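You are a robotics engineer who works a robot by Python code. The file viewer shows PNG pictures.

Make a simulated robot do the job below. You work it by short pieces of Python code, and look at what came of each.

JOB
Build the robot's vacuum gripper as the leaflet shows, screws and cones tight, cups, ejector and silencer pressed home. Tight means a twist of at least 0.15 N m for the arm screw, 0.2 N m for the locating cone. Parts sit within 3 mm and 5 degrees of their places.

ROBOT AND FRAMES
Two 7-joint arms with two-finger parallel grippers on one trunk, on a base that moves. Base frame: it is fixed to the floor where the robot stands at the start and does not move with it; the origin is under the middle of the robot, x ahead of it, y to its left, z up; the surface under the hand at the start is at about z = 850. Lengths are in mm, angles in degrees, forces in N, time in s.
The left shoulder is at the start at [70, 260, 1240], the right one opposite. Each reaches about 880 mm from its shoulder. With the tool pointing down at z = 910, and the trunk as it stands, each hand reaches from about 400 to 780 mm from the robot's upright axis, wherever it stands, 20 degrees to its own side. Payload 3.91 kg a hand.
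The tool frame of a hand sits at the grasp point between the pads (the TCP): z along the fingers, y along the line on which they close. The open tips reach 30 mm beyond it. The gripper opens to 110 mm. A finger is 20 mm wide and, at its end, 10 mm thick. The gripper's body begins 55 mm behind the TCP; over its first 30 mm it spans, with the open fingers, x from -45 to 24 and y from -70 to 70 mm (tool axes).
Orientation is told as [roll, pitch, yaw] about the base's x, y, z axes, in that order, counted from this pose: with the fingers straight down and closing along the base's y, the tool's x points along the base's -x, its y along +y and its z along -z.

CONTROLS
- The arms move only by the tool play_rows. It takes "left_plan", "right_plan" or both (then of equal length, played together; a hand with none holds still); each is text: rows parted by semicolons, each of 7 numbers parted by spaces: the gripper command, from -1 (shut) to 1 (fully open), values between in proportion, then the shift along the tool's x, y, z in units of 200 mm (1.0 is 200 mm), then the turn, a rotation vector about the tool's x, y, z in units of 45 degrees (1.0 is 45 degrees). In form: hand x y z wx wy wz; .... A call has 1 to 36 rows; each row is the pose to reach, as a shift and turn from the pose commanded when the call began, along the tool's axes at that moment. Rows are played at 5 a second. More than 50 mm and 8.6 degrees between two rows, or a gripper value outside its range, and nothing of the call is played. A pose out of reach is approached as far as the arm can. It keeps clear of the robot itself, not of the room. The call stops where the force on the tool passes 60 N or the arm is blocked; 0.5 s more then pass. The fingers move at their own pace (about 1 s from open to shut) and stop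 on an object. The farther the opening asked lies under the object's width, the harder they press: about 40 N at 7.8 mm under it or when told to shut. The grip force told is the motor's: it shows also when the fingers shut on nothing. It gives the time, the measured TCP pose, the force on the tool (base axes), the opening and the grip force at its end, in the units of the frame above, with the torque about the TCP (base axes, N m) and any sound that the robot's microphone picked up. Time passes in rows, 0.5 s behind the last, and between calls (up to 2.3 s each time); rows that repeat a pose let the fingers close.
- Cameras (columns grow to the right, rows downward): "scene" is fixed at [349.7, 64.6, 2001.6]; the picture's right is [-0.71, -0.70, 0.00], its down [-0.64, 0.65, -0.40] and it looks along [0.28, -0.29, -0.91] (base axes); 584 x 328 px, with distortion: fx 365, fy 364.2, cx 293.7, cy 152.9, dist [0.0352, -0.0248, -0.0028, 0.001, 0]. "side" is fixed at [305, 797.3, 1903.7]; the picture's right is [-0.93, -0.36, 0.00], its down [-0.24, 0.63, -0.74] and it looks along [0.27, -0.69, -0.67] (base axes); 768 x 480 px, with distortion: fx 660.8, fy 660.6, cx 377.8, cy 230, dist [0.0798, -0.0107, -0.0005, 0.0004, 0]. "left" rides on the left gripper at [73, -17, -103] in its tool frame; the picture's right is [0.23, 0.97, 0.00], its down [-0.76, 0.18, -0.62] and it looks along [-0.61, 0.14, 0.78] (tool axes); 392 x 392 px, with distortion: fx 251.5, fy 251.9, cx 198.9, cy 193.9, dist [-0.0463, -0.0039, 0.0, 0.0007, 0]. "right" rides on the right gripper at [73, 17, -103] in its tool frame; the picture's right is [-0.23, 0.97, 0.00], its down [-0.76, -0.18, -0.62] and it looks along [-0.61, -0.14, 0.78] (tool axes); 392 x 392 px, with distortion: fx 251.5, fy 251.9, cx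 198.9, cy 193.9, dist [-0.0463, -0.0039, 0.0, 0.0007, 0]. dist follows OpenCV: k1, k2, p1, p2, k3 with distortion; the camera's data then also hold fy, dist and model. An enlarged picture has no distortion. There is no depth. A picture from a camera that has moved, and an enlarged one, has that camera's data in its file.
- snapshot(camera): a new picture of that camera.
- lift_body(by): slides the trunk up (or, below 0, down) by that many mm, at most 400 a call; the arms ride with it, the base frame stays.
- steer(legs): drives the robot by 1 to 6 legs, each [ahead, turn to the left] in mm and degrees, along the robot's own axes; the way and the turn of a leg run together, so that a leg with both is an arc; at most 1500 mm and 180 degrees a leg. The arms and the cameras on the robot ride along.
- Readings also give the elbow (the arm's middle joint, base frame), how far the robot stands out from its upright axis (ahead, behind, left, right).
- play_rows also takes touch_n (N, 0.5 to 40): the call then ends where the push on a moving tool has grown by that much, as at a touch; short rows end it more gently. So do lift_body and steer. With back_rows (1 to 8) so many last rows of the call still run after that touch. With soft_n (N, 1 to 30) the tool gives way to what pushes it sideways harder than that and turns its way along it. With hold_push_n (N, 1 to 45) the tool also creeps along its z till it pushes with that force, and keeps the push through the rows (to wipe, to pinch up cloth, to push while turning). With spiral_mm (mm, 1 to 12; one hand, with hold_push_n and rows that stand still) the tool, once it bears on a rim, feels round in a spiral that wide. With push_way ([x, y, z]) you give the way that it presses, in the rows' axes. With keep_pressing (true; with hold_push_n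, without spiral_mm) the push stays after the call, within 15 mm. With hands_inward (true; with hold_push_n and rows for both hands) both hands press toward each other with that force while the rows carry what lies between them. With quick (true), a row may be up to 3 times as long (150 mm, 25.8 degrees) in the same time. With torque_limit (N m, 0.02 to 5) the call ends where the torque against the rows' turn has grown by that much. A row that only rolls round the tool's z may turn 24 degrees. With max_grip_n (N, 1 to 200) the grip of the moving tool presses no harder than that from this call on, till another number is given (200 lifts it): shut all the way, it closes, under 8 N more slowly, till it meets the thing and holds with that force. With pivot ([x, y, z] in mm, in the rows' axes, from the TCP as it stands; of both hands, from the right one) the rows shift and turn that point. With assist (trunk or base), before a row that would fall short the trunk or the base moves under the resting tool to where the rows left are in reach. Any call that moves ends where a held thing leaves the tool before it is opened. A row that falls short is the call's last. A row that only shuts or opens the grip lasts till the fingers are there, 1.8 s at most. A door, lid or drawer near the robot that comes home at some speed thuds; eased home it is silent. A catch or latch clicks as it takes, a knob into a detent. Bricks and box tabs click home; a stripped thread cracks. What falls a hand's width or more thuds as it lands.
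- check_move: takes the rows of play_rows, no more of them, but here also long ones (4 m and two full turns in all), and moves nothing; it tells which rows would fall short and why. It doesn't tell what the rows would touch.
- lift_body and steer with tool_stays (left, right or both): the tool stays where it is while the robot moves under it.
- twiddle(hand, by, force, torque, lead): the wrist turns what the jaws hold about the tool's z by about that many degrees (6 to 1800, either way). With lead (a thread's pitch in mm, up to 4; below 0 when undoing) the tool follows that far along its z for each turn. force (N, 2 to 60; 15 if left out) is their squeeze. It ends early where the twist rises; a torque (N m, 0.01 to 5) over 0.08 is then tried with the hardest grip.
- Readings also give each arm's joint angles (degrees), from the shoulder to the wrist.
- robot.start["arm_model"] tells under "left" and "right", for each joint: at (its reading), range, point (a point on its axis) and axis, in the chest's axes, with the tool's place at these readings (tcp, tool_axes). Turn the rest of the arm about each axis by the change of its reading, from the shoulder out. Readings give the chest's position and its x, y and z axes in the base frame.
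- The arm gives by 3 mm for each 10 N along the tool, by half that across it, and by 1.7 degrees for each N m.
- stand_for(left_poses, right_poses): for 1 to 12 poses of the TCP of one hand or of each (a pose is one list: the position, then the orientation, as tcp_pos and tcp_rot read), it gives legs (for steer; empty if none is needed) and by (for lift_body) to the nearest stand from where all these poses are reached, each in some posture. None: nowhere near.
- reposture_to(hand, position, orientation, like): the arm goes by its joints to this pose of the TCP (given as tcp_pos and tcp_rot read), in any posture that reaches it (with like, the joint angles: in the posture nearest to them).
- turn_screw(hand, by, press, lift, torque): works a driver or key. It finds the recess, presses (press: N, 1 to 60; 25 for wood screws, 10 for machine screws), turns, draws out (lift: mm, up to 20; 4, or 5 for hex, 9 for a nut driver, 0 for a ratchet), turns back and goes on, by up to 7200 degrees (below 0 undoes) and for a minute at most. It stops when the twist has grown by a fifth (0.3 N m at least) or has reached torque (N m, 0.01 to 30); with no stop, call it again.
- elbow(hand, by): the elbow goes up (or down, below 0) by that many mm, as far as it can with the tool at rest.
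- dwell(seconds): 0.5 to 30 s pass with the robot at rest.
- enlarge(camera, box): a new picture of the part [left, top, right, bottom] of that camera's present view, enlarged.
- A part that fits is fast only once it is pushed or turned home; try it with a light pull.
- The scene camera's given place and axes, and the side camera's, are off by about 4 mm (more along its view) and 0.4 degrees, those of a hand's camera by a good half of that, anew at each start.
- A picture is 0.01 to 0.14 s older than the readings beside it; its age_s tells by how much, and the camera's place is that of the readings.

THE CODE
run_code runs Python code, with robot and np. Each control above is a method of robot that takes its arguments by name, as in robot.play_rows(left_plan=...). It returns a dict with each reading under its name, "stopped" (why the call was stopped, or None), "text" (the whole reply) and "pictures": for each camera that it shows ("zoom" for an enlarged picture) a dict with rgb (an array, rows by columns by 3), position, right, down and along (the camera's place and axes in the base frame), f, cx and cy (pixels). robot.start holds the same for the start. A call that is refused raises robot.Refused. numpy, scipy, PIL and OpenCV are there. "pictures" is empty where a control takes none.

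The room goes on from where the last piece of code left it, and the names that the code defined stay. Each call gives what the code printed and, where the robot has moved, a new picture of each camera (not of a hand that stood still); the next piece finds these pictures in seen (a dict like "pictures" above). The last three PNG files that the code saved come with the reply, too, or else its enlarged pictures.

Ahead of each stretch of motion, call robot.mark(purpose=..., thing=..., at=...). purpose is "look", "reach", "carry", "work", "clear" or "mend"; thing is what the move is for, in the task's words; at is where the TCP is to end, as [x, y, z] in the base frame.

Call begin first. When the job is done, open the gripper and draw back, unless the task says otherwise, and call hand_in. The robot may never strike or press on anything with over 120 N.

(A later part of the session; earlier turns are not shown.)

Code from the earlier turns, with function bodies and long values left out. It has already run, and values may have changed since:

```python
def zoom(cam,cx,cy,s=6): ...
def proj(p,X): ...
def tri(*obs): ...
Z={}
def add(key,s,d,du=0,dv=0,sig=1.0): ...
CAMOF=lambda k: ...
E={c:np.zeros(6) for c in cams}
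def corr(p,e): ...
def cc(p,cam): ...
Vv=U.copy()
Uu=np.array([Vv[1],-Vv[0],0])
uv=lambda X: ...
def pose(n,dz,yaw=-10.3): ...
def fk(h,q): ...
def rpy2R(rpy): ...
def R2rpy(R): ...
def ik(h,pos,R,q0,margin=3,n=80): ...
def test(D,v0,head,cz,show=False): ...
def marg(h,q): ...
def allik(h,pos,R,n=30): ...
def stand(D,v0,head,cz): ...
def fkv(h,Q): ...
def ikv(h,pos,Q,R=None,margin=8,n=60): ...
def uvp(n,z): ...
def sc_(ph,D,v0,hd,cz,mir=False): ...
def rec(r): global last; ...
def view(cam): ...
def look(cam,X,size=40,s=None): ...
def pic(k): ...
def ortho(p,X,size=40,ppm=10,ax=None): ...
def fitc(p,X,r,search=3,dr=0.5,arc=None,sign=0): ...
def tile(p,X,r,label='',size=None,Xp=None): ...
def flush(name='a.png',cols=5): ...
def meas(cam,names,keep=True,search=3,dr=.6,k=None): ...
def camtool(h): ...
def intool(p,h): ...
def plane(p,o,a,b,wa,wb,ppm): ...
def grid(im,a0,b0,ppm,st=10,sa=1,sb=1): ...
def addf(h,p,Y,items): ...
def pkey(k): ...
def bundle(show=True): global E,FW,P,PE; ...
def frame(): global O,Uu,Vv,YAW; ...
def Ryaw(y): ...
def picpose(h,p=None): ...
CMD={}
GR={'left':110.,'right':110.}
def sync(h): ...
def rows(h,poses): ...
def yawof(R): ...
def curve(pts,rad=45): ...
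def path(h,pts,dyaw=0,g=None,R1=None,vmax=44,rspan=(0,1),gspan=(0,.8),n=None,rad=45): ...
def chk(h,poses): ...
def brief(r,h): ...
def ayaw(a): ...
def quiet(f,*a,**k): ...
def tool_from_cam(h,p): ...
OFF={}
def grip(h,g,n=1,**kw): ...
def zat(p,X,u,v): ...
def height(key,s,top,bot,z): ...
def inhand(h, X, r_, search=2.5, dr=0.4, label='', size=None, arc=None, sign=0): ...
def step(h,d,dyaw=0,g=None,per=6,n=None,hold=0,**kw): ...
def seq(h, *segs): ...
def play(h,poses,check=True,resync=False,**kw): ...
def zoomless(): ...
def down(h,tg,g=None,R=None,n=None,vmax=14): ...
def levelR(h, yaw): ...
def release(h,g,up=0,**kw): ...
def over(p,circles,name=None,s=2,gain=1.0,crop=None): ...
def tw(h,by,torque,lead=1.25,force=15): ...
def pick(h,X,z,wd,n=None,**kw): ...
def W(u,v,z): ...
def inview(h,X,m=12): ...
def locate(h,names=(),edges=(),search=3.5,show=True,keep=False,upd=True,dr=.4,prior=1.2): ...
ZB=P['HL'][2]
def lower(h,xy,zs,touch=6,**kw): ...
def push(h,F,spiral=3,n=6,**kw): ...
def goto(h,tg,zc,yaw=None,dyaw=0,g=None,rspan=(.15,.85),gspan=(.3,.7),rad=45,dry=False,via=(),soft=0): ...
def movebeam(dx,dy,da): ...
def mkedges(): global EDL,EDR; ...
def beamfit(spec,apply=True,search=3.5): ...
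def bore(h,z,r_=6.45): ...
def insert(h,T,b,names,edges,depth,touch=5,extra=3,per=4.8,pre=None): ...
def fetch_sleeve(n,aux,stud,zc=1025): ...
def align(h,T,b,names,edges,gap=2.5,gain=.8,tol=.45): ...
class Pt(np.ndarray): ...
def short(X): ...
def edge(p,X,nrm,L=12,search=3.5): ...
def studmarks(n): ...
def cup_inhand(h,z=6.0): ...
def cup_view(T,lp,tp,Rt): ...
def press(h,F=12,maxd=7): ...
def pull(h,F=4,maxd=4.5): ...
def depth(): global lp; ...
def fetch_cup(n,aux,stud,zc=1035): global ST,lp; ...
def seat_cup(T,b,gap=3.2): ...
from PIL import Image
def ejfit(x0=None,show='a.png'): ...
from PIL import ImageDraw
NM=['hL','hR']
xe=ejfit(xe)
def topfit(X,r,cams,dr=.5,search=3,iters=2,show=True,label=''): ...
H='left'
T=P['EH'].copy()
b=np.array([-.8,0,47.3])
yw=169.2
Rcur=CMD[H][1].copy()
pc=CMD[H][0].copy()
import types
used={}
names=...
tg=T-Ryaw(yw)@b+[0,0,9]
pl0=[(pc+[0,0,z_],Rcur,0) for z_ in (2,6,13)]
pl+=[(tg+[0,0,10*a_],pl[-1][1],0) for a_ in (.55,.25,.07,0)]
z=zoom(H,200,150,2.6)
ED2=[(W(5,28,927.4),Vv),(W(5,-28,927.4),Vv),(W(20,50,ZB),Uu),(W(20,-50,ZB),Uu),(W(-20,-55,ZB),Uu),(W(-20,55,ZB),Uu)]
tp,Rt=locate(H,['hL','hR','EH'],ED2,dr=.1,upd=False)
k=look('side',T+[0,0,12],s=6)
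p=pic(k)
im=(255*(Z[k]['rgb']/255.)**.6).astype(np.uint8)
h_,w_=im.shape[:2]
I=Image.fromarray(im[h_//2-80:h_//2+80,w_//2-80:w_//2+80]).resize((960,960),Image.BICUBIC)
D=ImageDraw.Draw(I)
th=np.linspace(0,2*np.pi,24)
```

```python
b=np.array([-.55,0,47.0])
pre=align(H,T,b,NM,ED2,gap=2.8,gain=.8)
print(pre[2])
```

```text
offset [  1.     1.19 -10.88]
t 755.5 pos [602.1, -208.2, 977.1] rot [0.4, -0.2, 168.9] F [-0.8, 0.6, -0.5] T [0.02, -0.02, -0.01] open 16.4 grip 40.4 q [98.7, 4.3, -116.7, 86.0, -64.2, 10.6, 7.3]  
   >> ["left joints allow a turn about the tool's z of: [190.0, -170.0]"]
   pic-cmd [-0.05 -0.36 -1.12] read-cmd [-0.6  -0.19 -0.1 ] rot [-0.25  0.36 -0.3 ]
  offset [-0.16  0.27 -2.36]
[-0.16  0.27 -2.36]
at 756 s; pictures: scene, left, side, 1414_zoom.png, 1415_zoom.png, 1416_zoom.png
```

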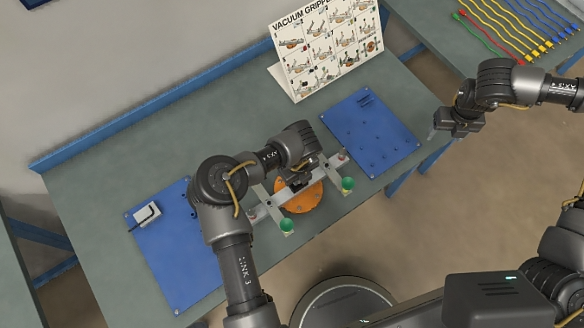

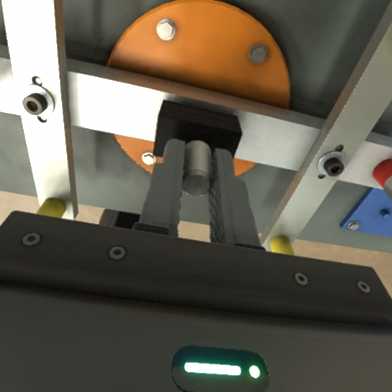

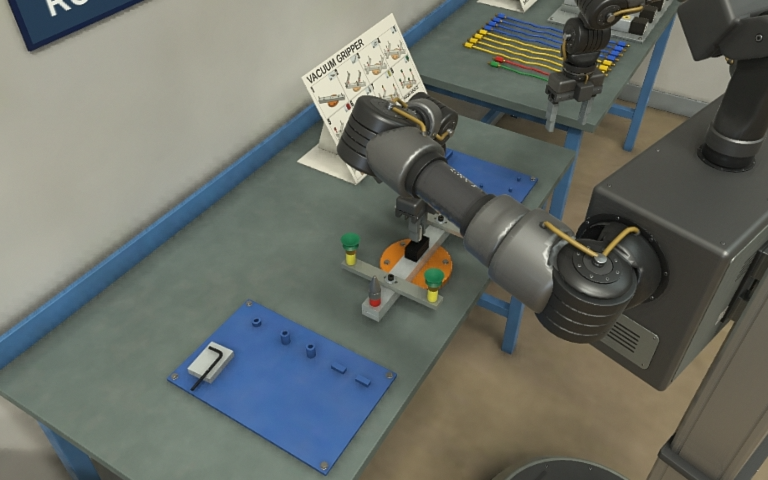

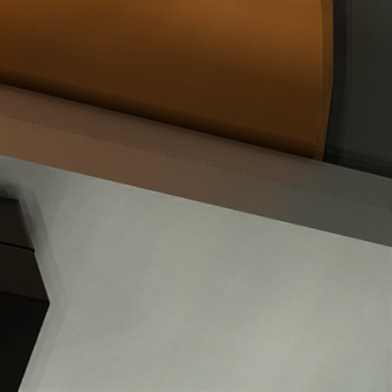

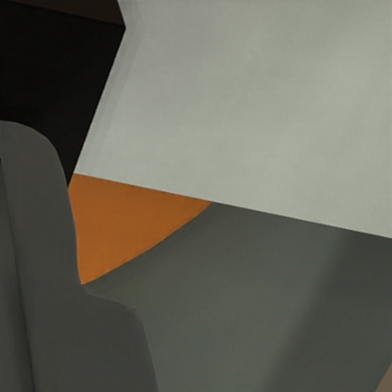

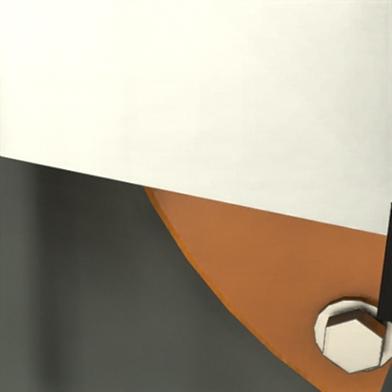

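```python
robot.mark(purpose='work',thing='silencer',at=[*T[:2],964.7])
d=pre[2];z0=CMD[H][0][2]
r=lower(H,CMD[H][0]+d*.8,[z0-.6,z0-1.6,z0-3.8,z0-7,z0-10.5,z0-13.5,z0-16],touch=6)
tp,Rt=quiet(locate,H,NM,ED2,show=False,dr=.1,upd=False);print(T-(tp+Rt@b))
```

```text
t 757.6 pos [601.5, -208.3, 965.2] rot [0.2, -0.1, 169.0] F [-0.1, 0.4, -0.3] T [0.1, -0.07, 0.01] open 16.4 grip 39.9 q [97.3, 3.9, -117.2, 85.3, -63.8, 9.5, 7.0] STOP stopped in row 7 (left hand): the force on the tool changed by as much as was asked; the commanded pose now lies on the row's line, as far along as the tool got
   >> ["left joints allow a turn about the tool's z of: [190.0, -170.0]", 'heard: snap', "stopped in row 7 (left hand): the force on the tool changed by as much as was asked; the commanded pose now lies on the row's line, as far along as the tool got"]
   now [ 602.91 -207.8   964.6 ] pic [ 601.92 -207.21  964.  ]
[ 0.16 -0.03  9.86]
at 758 s; pictures: scene, left, side, 1427_zoom.png, 1428_zoom.png, 1429_zoom.png
```

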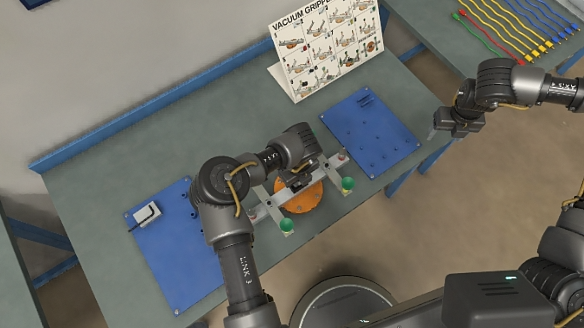

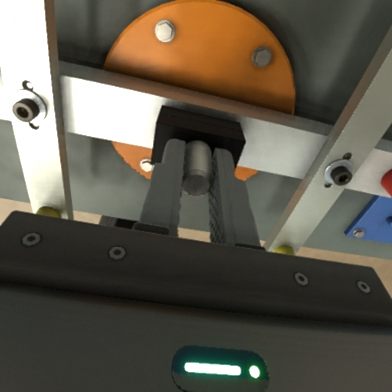

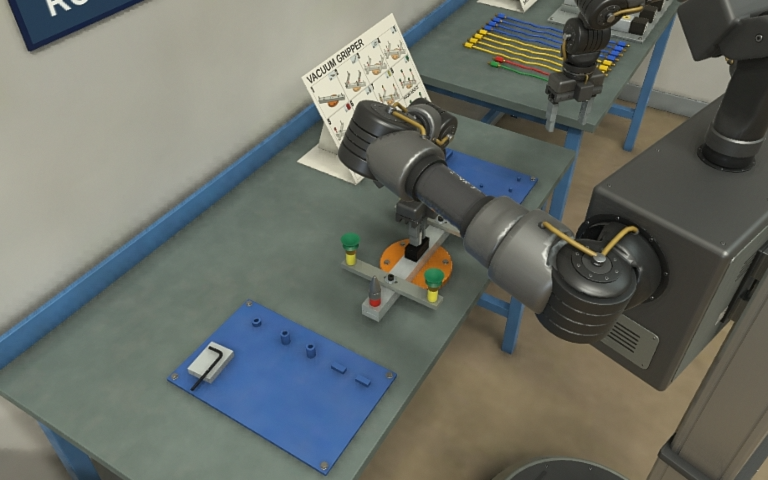

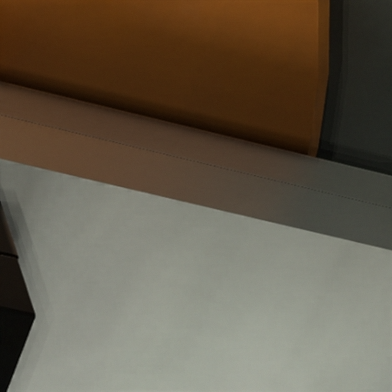

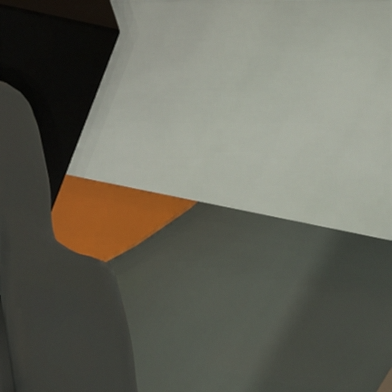

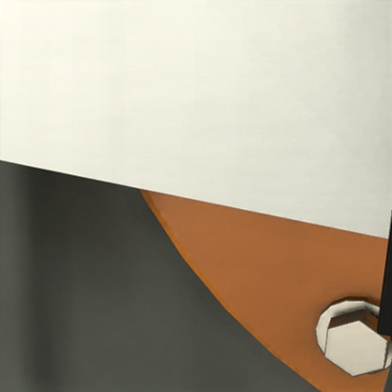

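```python
r=press(H,12,maxd=7)
tp,Rt=quiet(locate,H,NM,ED2,show=False,dr=.1,upd=False);print(T-(tp+Rt@b))
r=pull(H,4,maxd=4.5)
tp,Rt=quiet(locate,H,NM,ED2,show=False,dr=.1,upd=False);print(T-(tp+Rt@b))
Y,rr=inhand(H,np.array([-.8,0,5.4]),9.0,label='sil');flush('b.png')
```

```text
t 759.2 pos [601.5, -208.3, 965.2] rot [0.2, -0.1, 169.0] F [-0.1, -0.2, -0.2] T [0.08, -0.06, 0.03] open 16.4 grip 40.1 q [97.3, 3.9, -117.1, 85.2, -63.9, 9.4, 7.0] STOP stopped in row 5 (left hand): the force on the tool changed by as much as was asked; the commanded pose now lies on the row's line, as far along as the tool got
   >> ["left joints allow a turn about the tool's z of: [190.0, -170.0]", "stopped in row 5 (left hand): the force on the tool changed by as much as was asked; the commanded pose now lies on the row's line, as far along as the tool got"]
   now [ 602.91 -207.8   964.6 ] pic [ 601.91 -207.22  964.01]
[ 0.14 -0.01  9.83]
t 760.4 pos [602.5, -208.9, 965.7] rot [0.4, -0.2, 168.9] F [0.4, 1.1, 1.8] T [0.0, 0.04, -0.01] open 16.4 grip 39.8 q [97.3, 4.1, -117.0, 85.2, -63.9, 9.5, 6.8] STOP stopped in row 3 (left hand): the force on the tool changed by as much as was asked; the commanded pose now lies on the row's line, as far along as the tool got
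   >> ["left joints allow a turn about the tool's z of: [190.0, -170.0]", 'heard: pop', "stopped in row 3 (left hand): the force on the tool changed by as much as was asked; the commanded pose now lies on the row's line, as far along as the tool got"]
   now [ 602.91 -207.8   965.64] pic [ 601.96 -207.49  965.58]
[0.23 0.25 9.02]
   inhand sil [-0.75  0.07  5.4 ] r 9.02 s 5.3
at 760 s; pictures: scene, side, b.png
```

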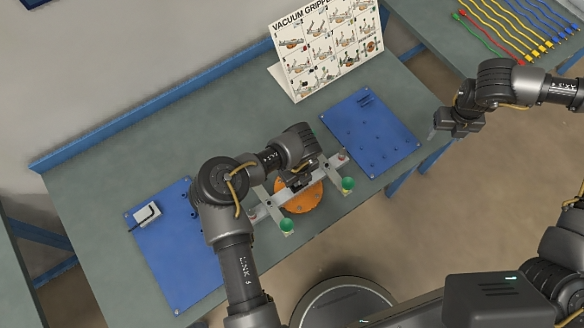

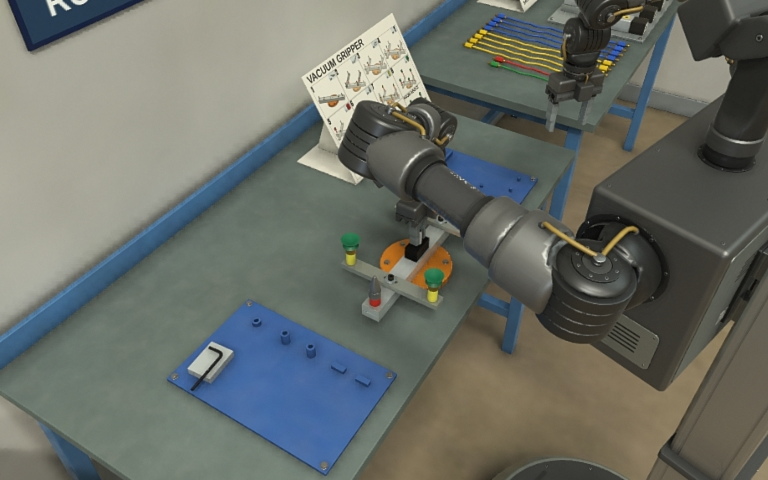

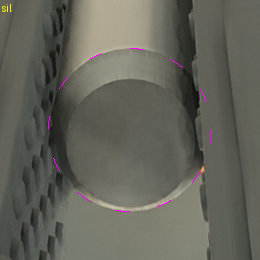

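```python
print(r['text'])
view('side');k=look('side',T+[0,0,-8],s=6);p=pic(k)
im=(255*(Z[k]['rgb']/255.)**.6).astype(np.uint8);h_,w_=im.shape[:2];I=Image.fromarray(im[h_//2-110:h_//2+110,w_//2-110:w_//2+110]).resize((1100,1100),Image.BICUBIC);D=ImageDraw.Draw(I)
th=np.linspace(0,2*np.pi,24)
pts=list(T+9*np.stack([np.cos(th),np.sin(th),0*th],1))+[W(u_,v_,z_) for u_ in (-15,15) for v_ in (-28,28) for z_ in (ZB,927.4)]
for q in proj(p,np.array(pts)):
    q=(q-[w_//2-110,h_//2-110])*5;D.ellipse([*(q-2),*(q+2)],fill=(255,0,0))
I.save('a.png')
for X_,n_ in [(W(-15,0,ZB),-Uu),(W(-15,15,ZB),-Uu),(W(-15,-15,ZB),-Uu),(W(0,28,ZB),Vv),(W(15,15,927.4),Uu),(W(0,-28,927.4),-Vv)]:
    print(uv(X_).round(),edge(p,X_,n_,L=8,search=2))
view(H);z=zoom(H,200,150,2.6);Image.fromarray((255*(z['rgb']/255.)**.6).astype(np.uint8)).resize((900,900),Image.BICUBIC).save('c.png')
```

```text
time_s: 760.4
left_tcp_pos: [602.5, -208.9, 965.7]
left_tcp_rot: [0.4, -0.2, 168.9]
left_contact_force: [0.4, 1.1, 1.8]
left_wrist_torque: [0.0, 0.04, -0.01]
left_opening: 16.4
left_gripper_force: 39.8
left_joint angles: [97.3, 4.1, -117.0, 85.2, -63.9, 9.5, 6.8]
left_elbow: [610.9, 9.9, 1328.8]
right_tcp_pos: [370.9, -554.3, 1095.8]
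right_tcp_rot: [0.1, -0.2, 130.1]
right_contact_force: [0.1, -0.1, 0.3]
right_wrist_torque: [-0.02, -0.01, 0.01]
right_opening: 72.4
right_gripper_force: 0.1
right_joint angles: [118.8, 47.1, -120.8, 112.1, -74.7, 14.7, -4.8]
right_elbow: [150.6, -631.8, 1411.0]
left joints allow a turn about the tool's z of: [190.0, -170.0]
trunk travel left (down, up): [-802.0, 138.0]
robot x, y, heading: [93.2, -24.1, -26.0]
stands out: [631.0, 284.0, 332.0, 599.0]
chest position: [93.6, -23.9, 1292.2]
chest axes: [[0.8969, -0.4422, 0.0], [0.4422, 0.8969, 0.0001], [0.0, -0.0001, 1.0]]
heard: pop
stopped in row 3 (left hand): the force on the tool changed by as much as was asked; the commanded pose now lies on the row's line, as far along as the tool got
[-15.   0. 897.] (np.float64(-0.1399999999999979), np.float64(42.737079845596185))
[-15.  15. 897.] (np.float64(-0.09999999999999787), np.float64(47.440870422376406))
[-15. -15. 897.] (np.float64(-0.1399999999999979), np.float64(39.90098347021933))
[  0.  28. 897.] (np.float64(-0.17999999999999794), np.float64(49.822007738484835))
[ 15.  15. 927.] (np.float64(-0.29999999999999805), np.float64(43.292704157801715))
[ -0. -28. 927.] (np.float64(1.3400000000000034), np.float64(2.744872378378031))
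at 760 s; pictures: a.png, c.png
```

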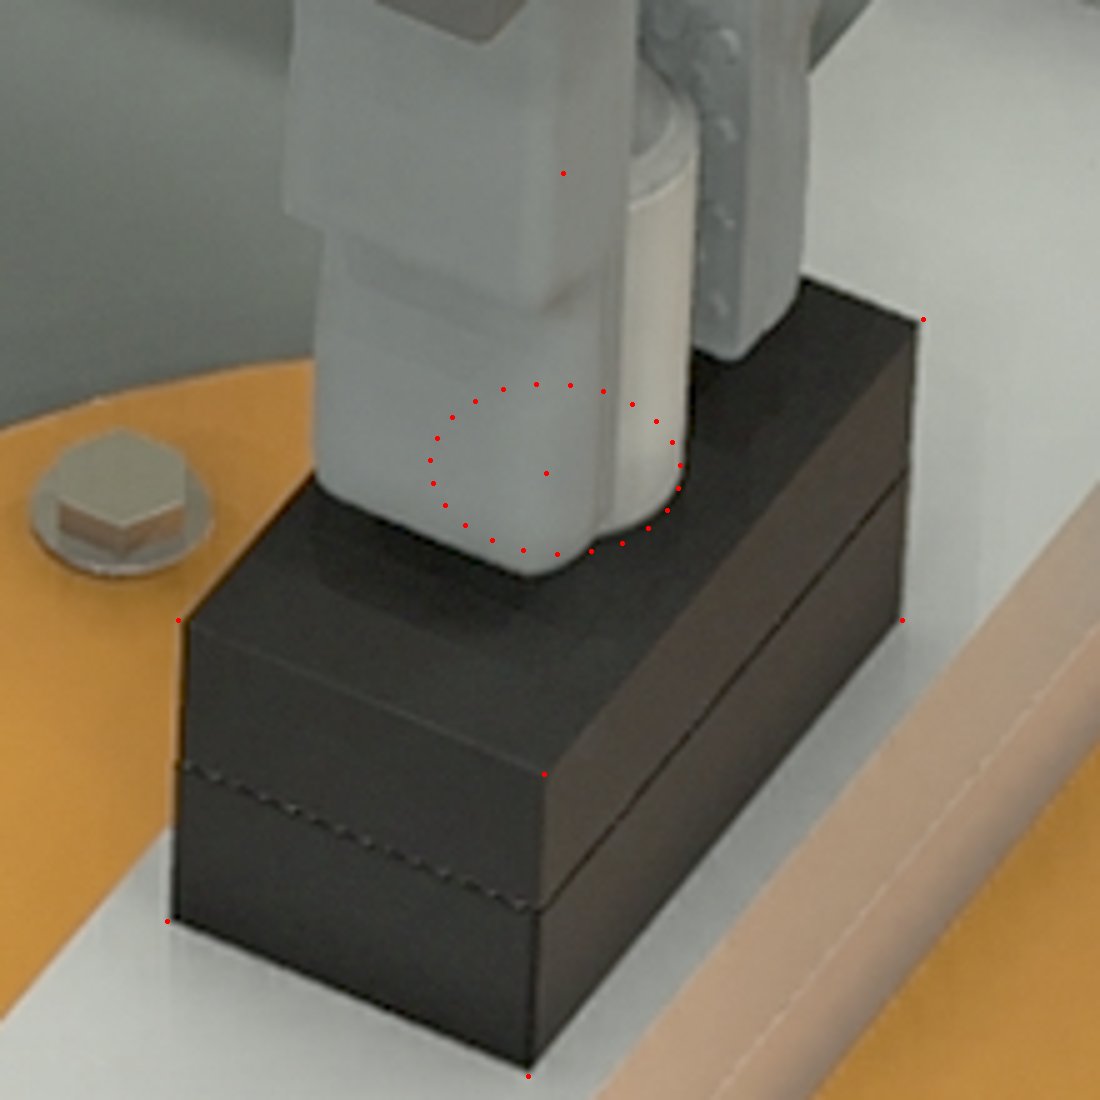

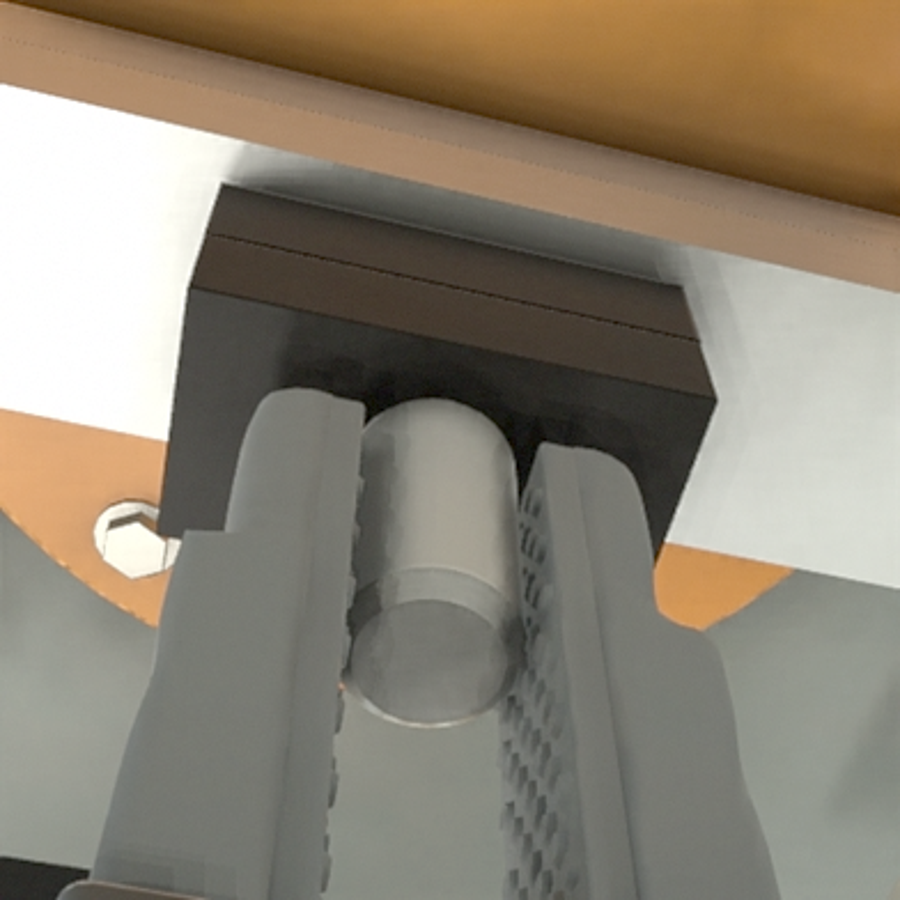

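```python
robot.mark(purpose='mend',thing='silencer',at=[*T[:2],977])
pc=CMD[H][0].copy();Rcur=CMD[H][1].copy()
r=play(H,[(pc+[0,0,z_],Rcur,0) for z_ in (2,5.5,9,11.3)],touch_n=7)
tp,Rt=quiet(locate,H,NM,ED2,show=False,dr=.1,upd=True);d=T-(tp+Rt@b);print(d)
Y,rr=inhand(H,np.array([-.8,0,5.4]),9.0,label='sil')
Yb,rb=inhand(H,np.array([-.8,0,37.4]),9.0,dr=0.01,search=1.5,arc=(-65,65),label='bottom');flush('b.png')
view('side');k=look('side',T+[0,0,-8],s=6);p=pic(k)
for X_,n_ in [(W(-15,0,ZB),-Uu),(W(0,28,ZB),Vv)]: print(uv(X_).round(),edge(p,X_,n_,L=8,search=2))
```

```text
t 761.5 pos [603.3, -209.1, 974.4] rot [0.3, -0.2, 169.0] F [0.1, -0.2, -0.4] T [0.0, 0.01, 0.0] open 16.4 grip 40.6 q [98.3, 4.5, -116.4, 86.1, -64.6, 10.1, 7.1]  
   >> ["left joints allow a turn about the tool's z of: [190.0, -170.0]", 'heard: pop']
   pic-cmd [ 0.38  1.19 -1.82] read-cmd [ 0.39 -1.3  -2.54] rot [-0.24  0.39 -0.25]
[-0.13 -0.93 -0.84]
   inhand sil [-0.75  0.1   5.4 ] r 9.02 s 5.4
   inhand bottom [-0.54  0.01 37.4 ] r 9.00 s 14.7
[-15.   0. 897.] (np.float64(0.26000000000000245), np.float64(45.06646402147831))
[  0.  28. 897.] (np.float64(-0.29999999999999805), np.float64(50.53539972379679))
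at 762 s; pictures: scene, left, side, b.png
```

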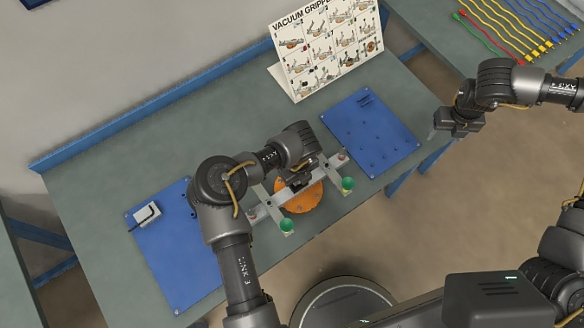

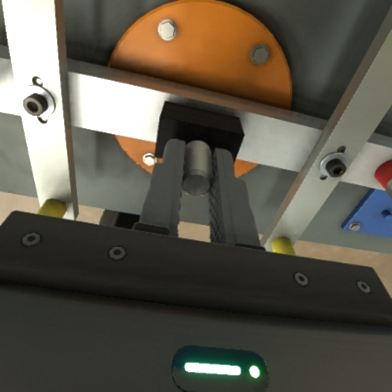

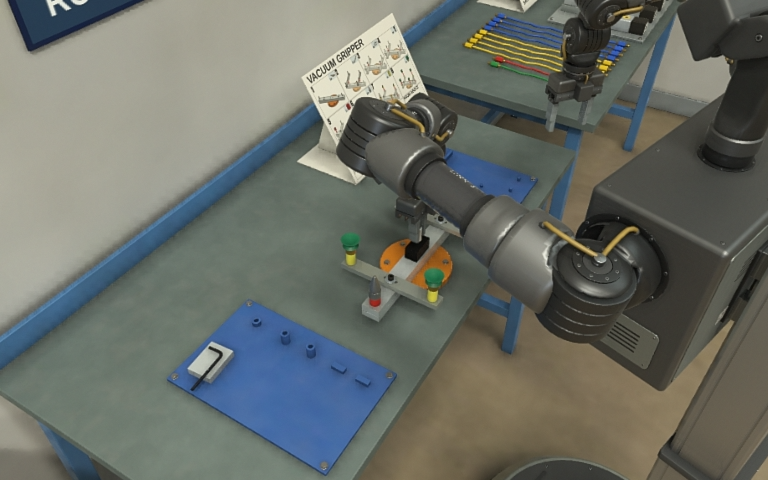

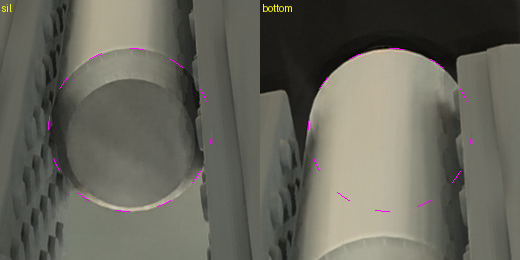

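```python
print(r['text'][-300:])
ks=[k_ for k_ in Z if k_.startswith('s_')][-8:];print(ks)
def ejrel(p):
    out=[]
    for nm,X_,n_ in [('ej near bot a',W(-15,15,ZB),-Uu),('ej near bot b',W(-15,-15,ZB),-Uu),('ej left bot',W(-3,28,ZB),Vv),('ej far top',W(15,20,927.4),Uu),('ej leftnear vert',W(15,28,912),None),('ej right top',W(-10,-28,927.4),-Vv),('beam near L',W(-20,55,ZB),-Uu),('beam near R',W(-20,-40,ZB),-Uu),('beam far L',W(20,55,ZB),Uu)]:
        if n_ is None: continue
        dd,s_=edge(p,X_,n_,L=7,search=1.5);out.append('%s %.2f(%.0f)'%(nm,dd,s_))
    X_,rr,s_=fitc(p,P['hL'],6.48,1.5,.1);out.append('hL %s %.1f'%(np.round([(X_-P['hL'])@Uu,(X_-P['hL'])@Vv],2),s_))
    return out
for k_ in ks[-4:]: print(k_,ejrel(pic(k_)))
ims=[]
for k_ in ks[-3:]:
    p=pic(k_);q=proj(p,W(-10,10,905)).astype(int);im=(255*(Z[k_]['rgb']/255.)**.6).astype(np.uint8)
    ims.append(np.array(Image.fromarray(im[q[1]-90:q[1]+60,q[0]-70:q[0]+70]).resize((560,600),Image.BICUBIC)))
Image.fromarray(np.hstack(ims)).save('a.png')
```

```text
he tool's z of: [190.0, -170.0]
trunk travel left (down, up): [-802.0, 138.0]
robot x, y, heading: [93.2, -24.2, -26.0]
stands out: [631.0, 284.0, 333.0, 599.0]
chest position: [93.9, -24.1, 1292.2]
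chest axes: [[0.8969, -0.4422, -0.0003], [0.4422, 0.8969, 0.0002], [0.0002, -0.0003, 1.0]]
heard: pop
['s_543', 's_545', 's_547', 's_552', 's_553', 's_573', 's_614', 's_623']
s_553 ['ej near bot a -1.84(0)', 'ej near bot b -1.84(0)', 'ej left bot -1.36(0)', 'ej far top -1.64(0)', 'ej right top -1.84(0)', 'beam near L -0.24(0)', 'beam near R -1.52(0)', 'beam far L -1.76(0)', 'hL [-0.47  0.34] 1.1']
s_573 ['ej near bot a -0.20(51)', 'ej near bot b -0.28(45)', 'ej left bot -0.32(48)', 'ej far top -0.20(38)', 'ej right top -0.24(58)', 'beam near L -0.04(21)', 'beam near R 0.04(27)', 'beam far L 0.08(43)', 'hL [0.14 0.21] 7.9']
s_614 ['ej near bot a -0.08(47)', 'ej near bot b -0.12(40)', 'ej left bot -0.20(50)', 'ej far top -0.28(36)', 'ej right top -0.28(58)', 'beam near L 0.12(20)', 'beam near R 0.16(25)', 'beam far L -0.04(45)', 'hL [-0.01  0.41] 8.0']
s_623 ['ej near bot a 0.32(50)', 'ej near bot b 0.20(44)', 'ej left bot -0.32(51)', 'ej far top -0.68(38)', 'ej right top -0.16(58)', 'beam near L 0.12(20)', 'beam near R 0.16(25)', 'beam far L -0.04(44)', 'hL [-0.01  0.4 ] 7.9']
at 762 s; pictures: a.png
```

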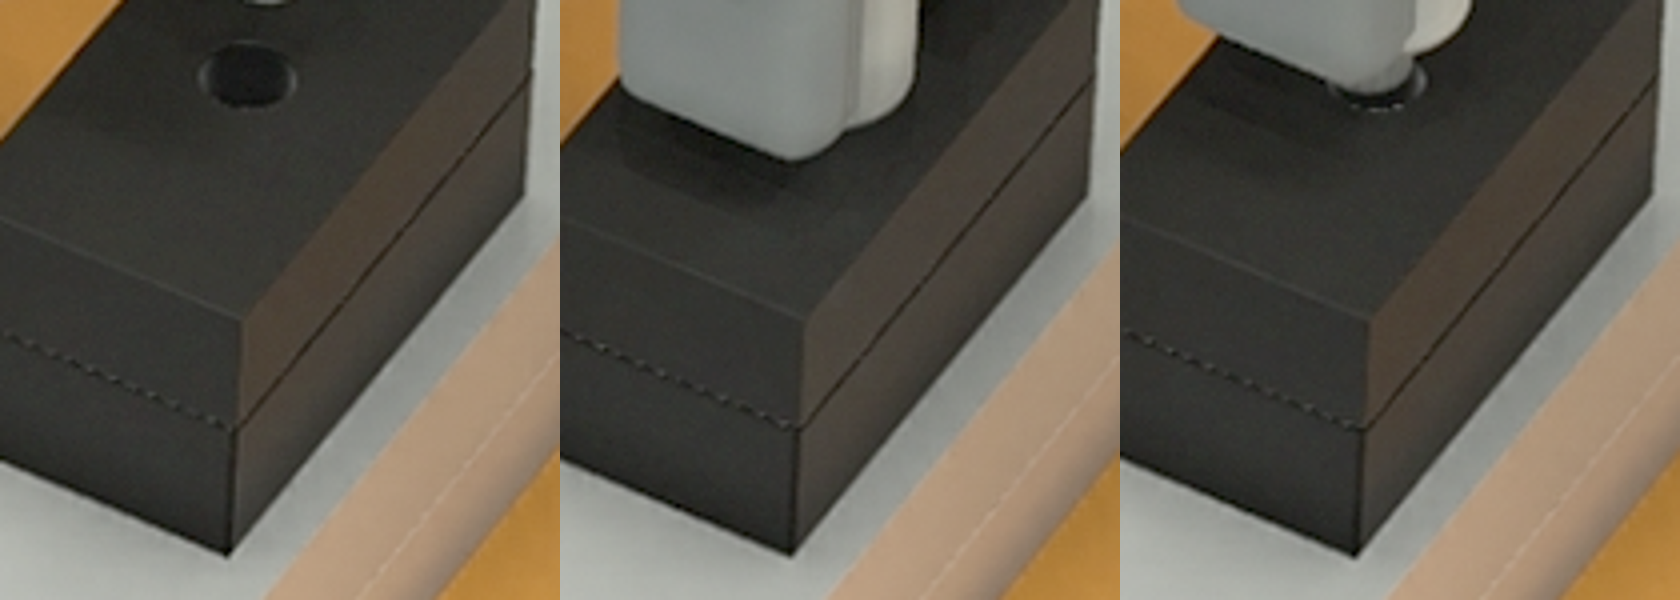

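```python
sync('right');print(CMD['right'][0],GR)
TE=(P['EL']+P['ER'])/2;TE[2]=ZB
pcl=CMD['left'][0].copy();asideL=W(10,235,1075)
tgR=np.r_[TE[:2],963]
plR=path('right',[np.r_[TE[:2],1075],tgR+[0,0,8]],R1=Ryaw(169.2),g=72,rad=55,rspan=(0,.75))
plR+=[(tgR+[0,0,8*a_],plR[-1][1],72) for a_ in (.5,.17,0)]
plL=path('left',[np.r_[pcl[:2],1068],asideL],rad=40)
print(len(plL),len(plR));n_=len(plR)
if len(plL)<n_: plL+=[plL[-1]]*(n_-len(plL))
print([round(float(np.linalg.norm((a_[0]-b_[0])[:2]))) for a_,b_ in zip(plL,plR)])
print(np.array([q[0] for q in plL]).round().tolist())
t=robot.check_move(left_plan=rows('left',plL),right_plan=rows('right',plR))['text'];print(t)
```

```text
[ 370.9  -555.45 1094.85] {'left': 0, 'right': np.float64(72.0)}
10 19
[414, 398, 376, 372, 369, 368, 367, 364, 348, 316, 276, 242, 235, 235, 235, 235, 235, 235, 235]
[[603.0, -207.0, 983.0], [603.0, -207.0, 1008.0], [604.0, -203.0, 1047.0], [612.0, -169.0, 1067.0], [621.0, -129.0, 1070.0], [630.0, -89.0, 1072.0], [640.0, -49.0, 1073.0], [648.0, -11.0, 1074.0], [654.0, 13.0, 1075.0], [656.0, 21.0, 1075.0], [656.0, 21.0, 1075.0], [656.0, 21.0, 1075.0], [656.0, 21.0, 1075.0], [656.0, 21.0, 1075.0], [656.0, 21.0, 1075.0], [656.0, 21.0, 1075.0], [656.0, 21.0, 1075.0], [656.0, 21.0, 1075.0], [656.0, 21.0, 1075.0]]
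every row is in reach
at 762 s; pictures: scene, side
```

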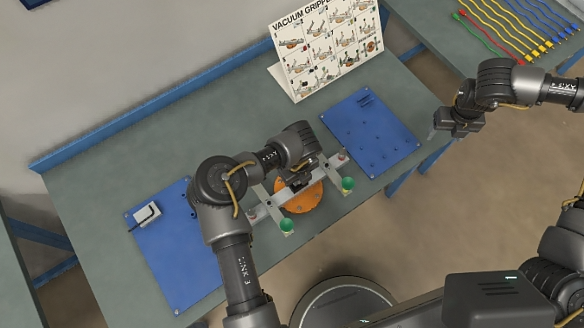

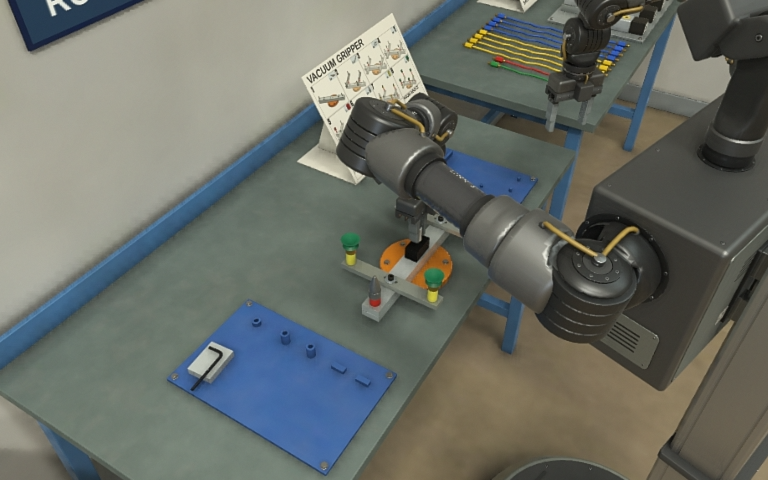

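```python
plL=path('left',[np.r_[pcl[:2],1068],asideL],rad=40,n=13);plL+=[plL[-1]]*(len(plR)-13)
print(min(float(np.linalg.norm((a_[0]-b_[0])[:2])) for a_,b_ in zip(plL,plR)))
robot.mark(purpose='mend',thing='ejector',at=[*TE[:2],937])
r=rec(robot.play_rows(left_plan=rows('left',plL),right_plan=rows('right',plR)));brief(r,'left');brief(r,'right')
assert not r['stopped']
CMD['left']=(plL[-1][0].copy(),plL[-1][1].copy());CMD['right']=(plR[-1][0].copy(),plR[-1][1].copy())
H='right'
tp,Rt=locate(H,NM,[(W(20,50,ZB),Uu),(W(20,-50,ZB),Uu),(W(20,0,ZB),Uu),(W(-20,-60,ZB),Uu)],dr=.1,upd=False,show=False)
p=pic(look(H,P['EH'],size=70));off=OFF[H]
for X_,n_ in [(W(0,28,927.4),Vv),(W(0,-28,927.4),Vv),(W(-15,15,927.4),Uu),(W(-15,-15,927.4),Uu)]:
    dd,s_=edge(p,X_-off,n_,L=8,search=1.5);print(uv(X_).round(),round(dd,2),round(s_))
print('ej in tool',Rt.T@(P['EH']-tp),np.degrees(np.arctan2(Rt[1,0],Rt[0,0])))
```

```text
235.11872499523764
t 765.6 pos [656.2, 19.8, 1075.9] rot [0.4, -0.2, 169.0] F [-0.3, -0.5, 0.3] T [0.03, 0.02, 0.05] open 16.4 grip 39.7 q [113.5, 40.0, -116.3, 114.0, -72.7, 12.1, -3.0]  
   >> ["left joints allow a turn about the tool's z of: [170.0, -170.0]", "right joints allow a turn about the tool's z of: [200.0, -170.0]"]
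t 765.6 pos [601.1, -206.6, 964.3] rot [0.2, 0.0, 169.3] F [0.9, -0.4, -0.1] T [0.01, 0.01, -0.01] open 72.4 grip 0.1 q [97.1, -15.3, -120.9, 66.5, -61.9, 18.9, -20.8]  
   >> ["left joints allow a turn about the tool's z of: [170.0, -170.0]", "right joints allow a turn about the tool's z of: [200.0, -170.0]"]
   hL d [ 1.79 -1.28] r 6.50 s 7.9 
   hR d [1.4  0.23] r 6.47 s 7.9 
   edge [ 20.  50. 897.] d 1.52 s 234
   edge [ 20. -50. 897.] d 1.28 s 65
   edge [ 20.   0. 897.] d 1.40 s 64
   edge [-20. -60. 897.] d 1.48 s 73
   tool [ 601.56 -205.81  963.4 ] cmd [ 602.06 -207.7   963.  ] corr [-1.01  0.31  0.98] res [ 0.45 -0.06 -0.22  0.03  0.15 -0.09  0.03 -0.12]
[  0.  28. 927.] -0.2 221
[ -0. -28. 927.] -0.08 187
[-15.  15. 927.] -0.2 75
[-15. -15. 927.] -0.16 107
ej in tool [ 0.89  1.84 36.  ] -10.781852696504286
at 766 s; pictures: scene, right, left, side, 1485_zoom.png, 1486_zoom.png, 1487_zoom.png
```

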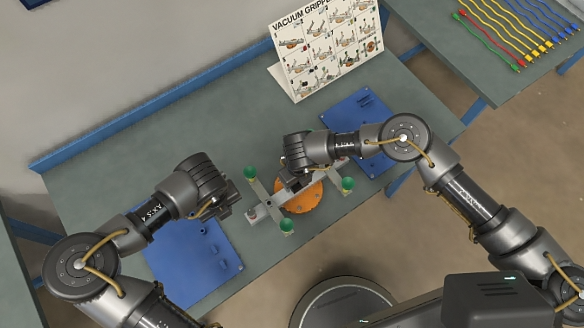

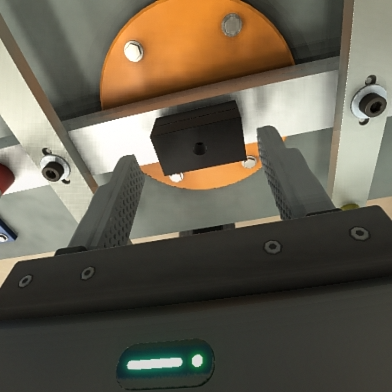

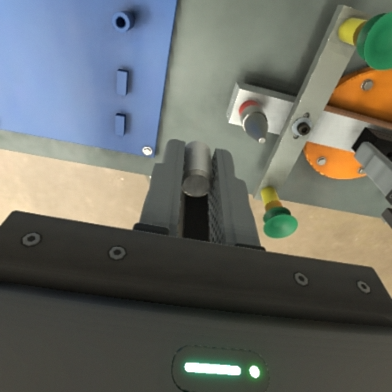

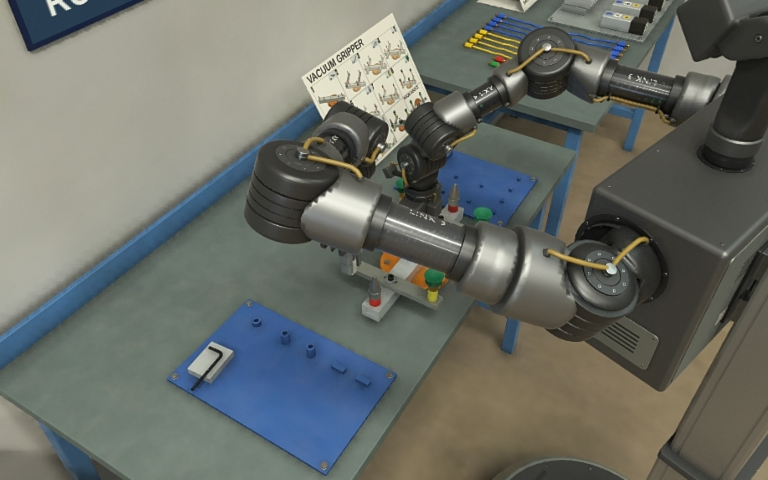

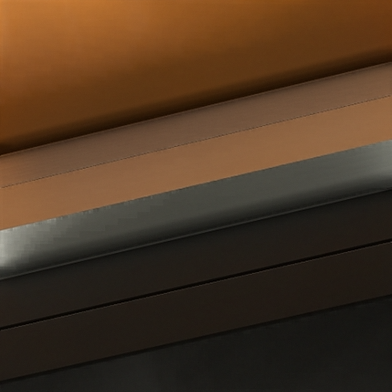

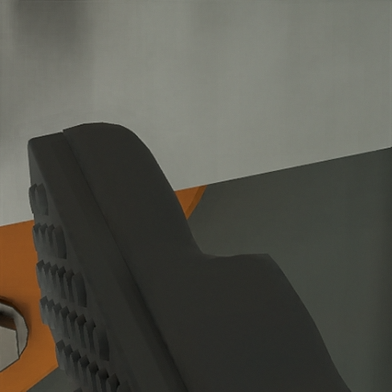

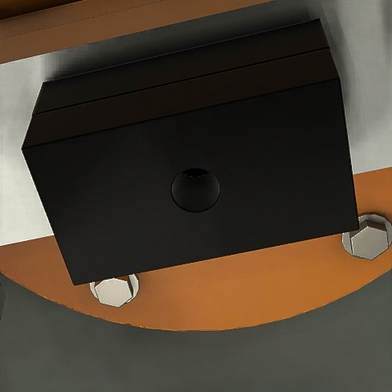

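```python
EDR=[(W(20,50,ZB),Uu),(W(20,-50,ZB),Uu),(W(20,0,ZB),Uu)]
CMD[H]=(tp.copy(),CMD[H][1]);EC=P['EH']-.2*Uu-.14*Vv
d=EC-tp
r=play(H,down(H,np.r_[tp[:2]+d[:2]*.8,937]))
tp,Rt=quiet(locate,H,NM,EDR,show=False,dr=.1,upd=True);dt=Rt.T@(EC-tp);print('in tool',dt)
xe2=ejfit(np.r_[dt,0,0,0,29.7])
```

```text
t 766.7 pos [601.5, -210.2, 937.0] rot [0.2, 0.0, 169.3] F [0.4, 0.0, 0.2] T [-0.01, -0.02, 0.01] open 72.4 grip 0.0 q [94.1, -15.7, -122.7, 64.3, -60.5, 17.6, -21.9]  
   >> ["right joints allow a turn about the tool's z of: [210.0, -170.0]"]
   pic-cmd [ 1.1  -2.08 -1.01] read-cmd [-0.27 -2.68  0.  ] rot [-0.03  0.08  0.11]
in tool [-0.26 -1.93  9.66]
ej [-0.26 -1.41  9.55 -0.07 -0.34 -0.19 29.57] rms 0.12881266791393142
hole [-0.52 -1.5   9.55] 4.48340489068973 3.8737436333146857
at 767 s; pictures: scene, right, side, a.png
```

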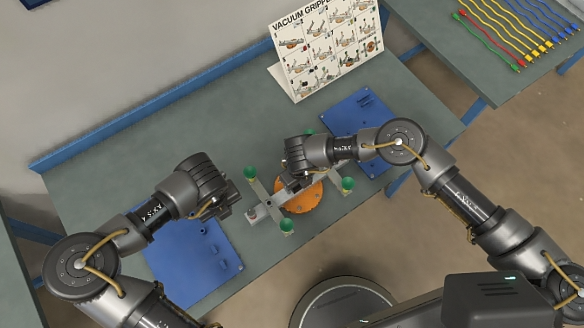

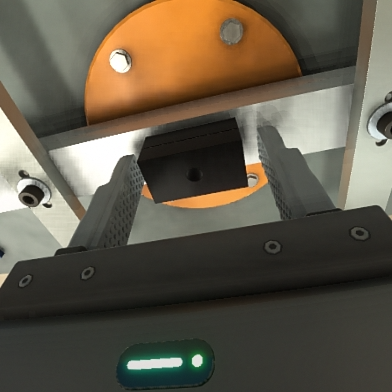

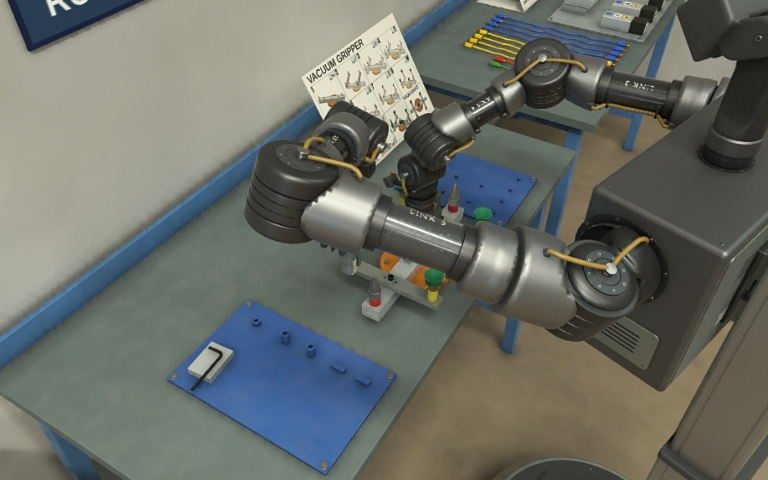

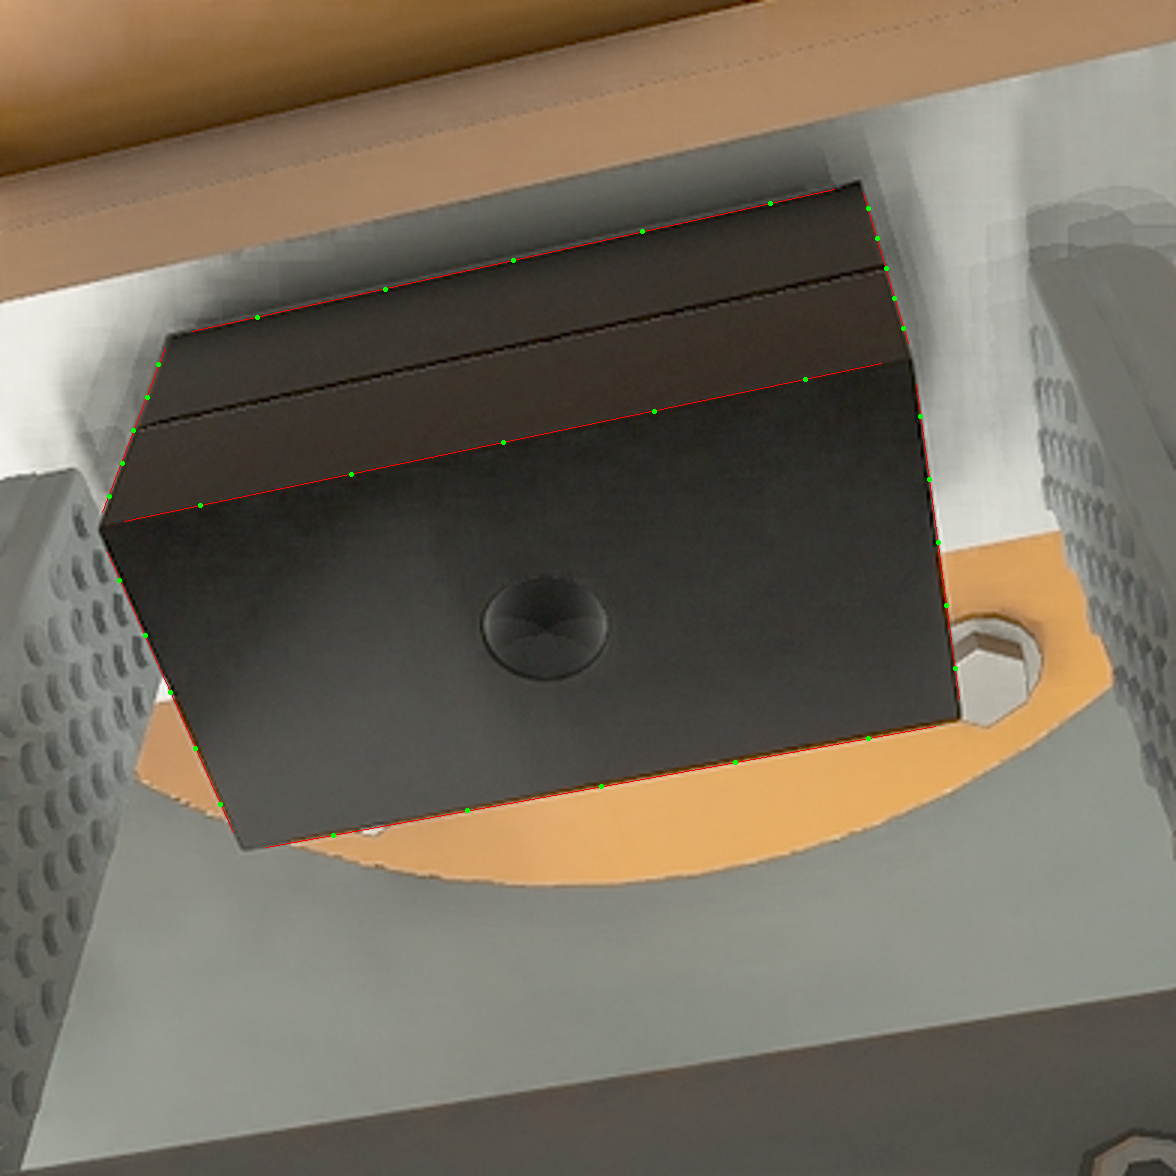

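```python
pc=CMD[H][0].copy();Rcur=CMD[H][1].copy();pn=pc+Rcur@np.array([0,-1.05,0])
r=play(H,[(pn,Rcur,72),(pn,Rcur,0)],check=False)
xe=ejfit(xe)
tp,Rt=quiet(locate,H,NM,EDR,show=False,dr=.1,upd=False);z_seat=tp[2];print(tp)
```

```text
t 768.0 pos [602.9, -208.9, 936.8] rot [-0.1, -0.1, 169.3] F [1.2, 1.7, 0.2] T [-0.03, -0.05, -0.02] open 55.3 grip 40.0 q [94.0, -15.8, -122.7, 64.1, -60.3, 17.6, -22.0]  
   >> ["right joints allow a turn about the tool's z of: [210.0, -170.0]", 'heard: snap']
   pic-cmd [ 1.38 -0.57 -1.79] read-cmd [ 0.96 -0.04 -0.26] rot [0.16 0.07 0.08]
ej [-0.89 -0.13  9.11 -0.16 -0.14 -0.08 29.42] rms 0.2617607824199523
hole [-1.16 -0.17  9.11] 4.482421266096895 3.8577514734773786
[ 602.98 -209.29  937.12]
at 768 s; pictures: scene, right, side, a.png
```

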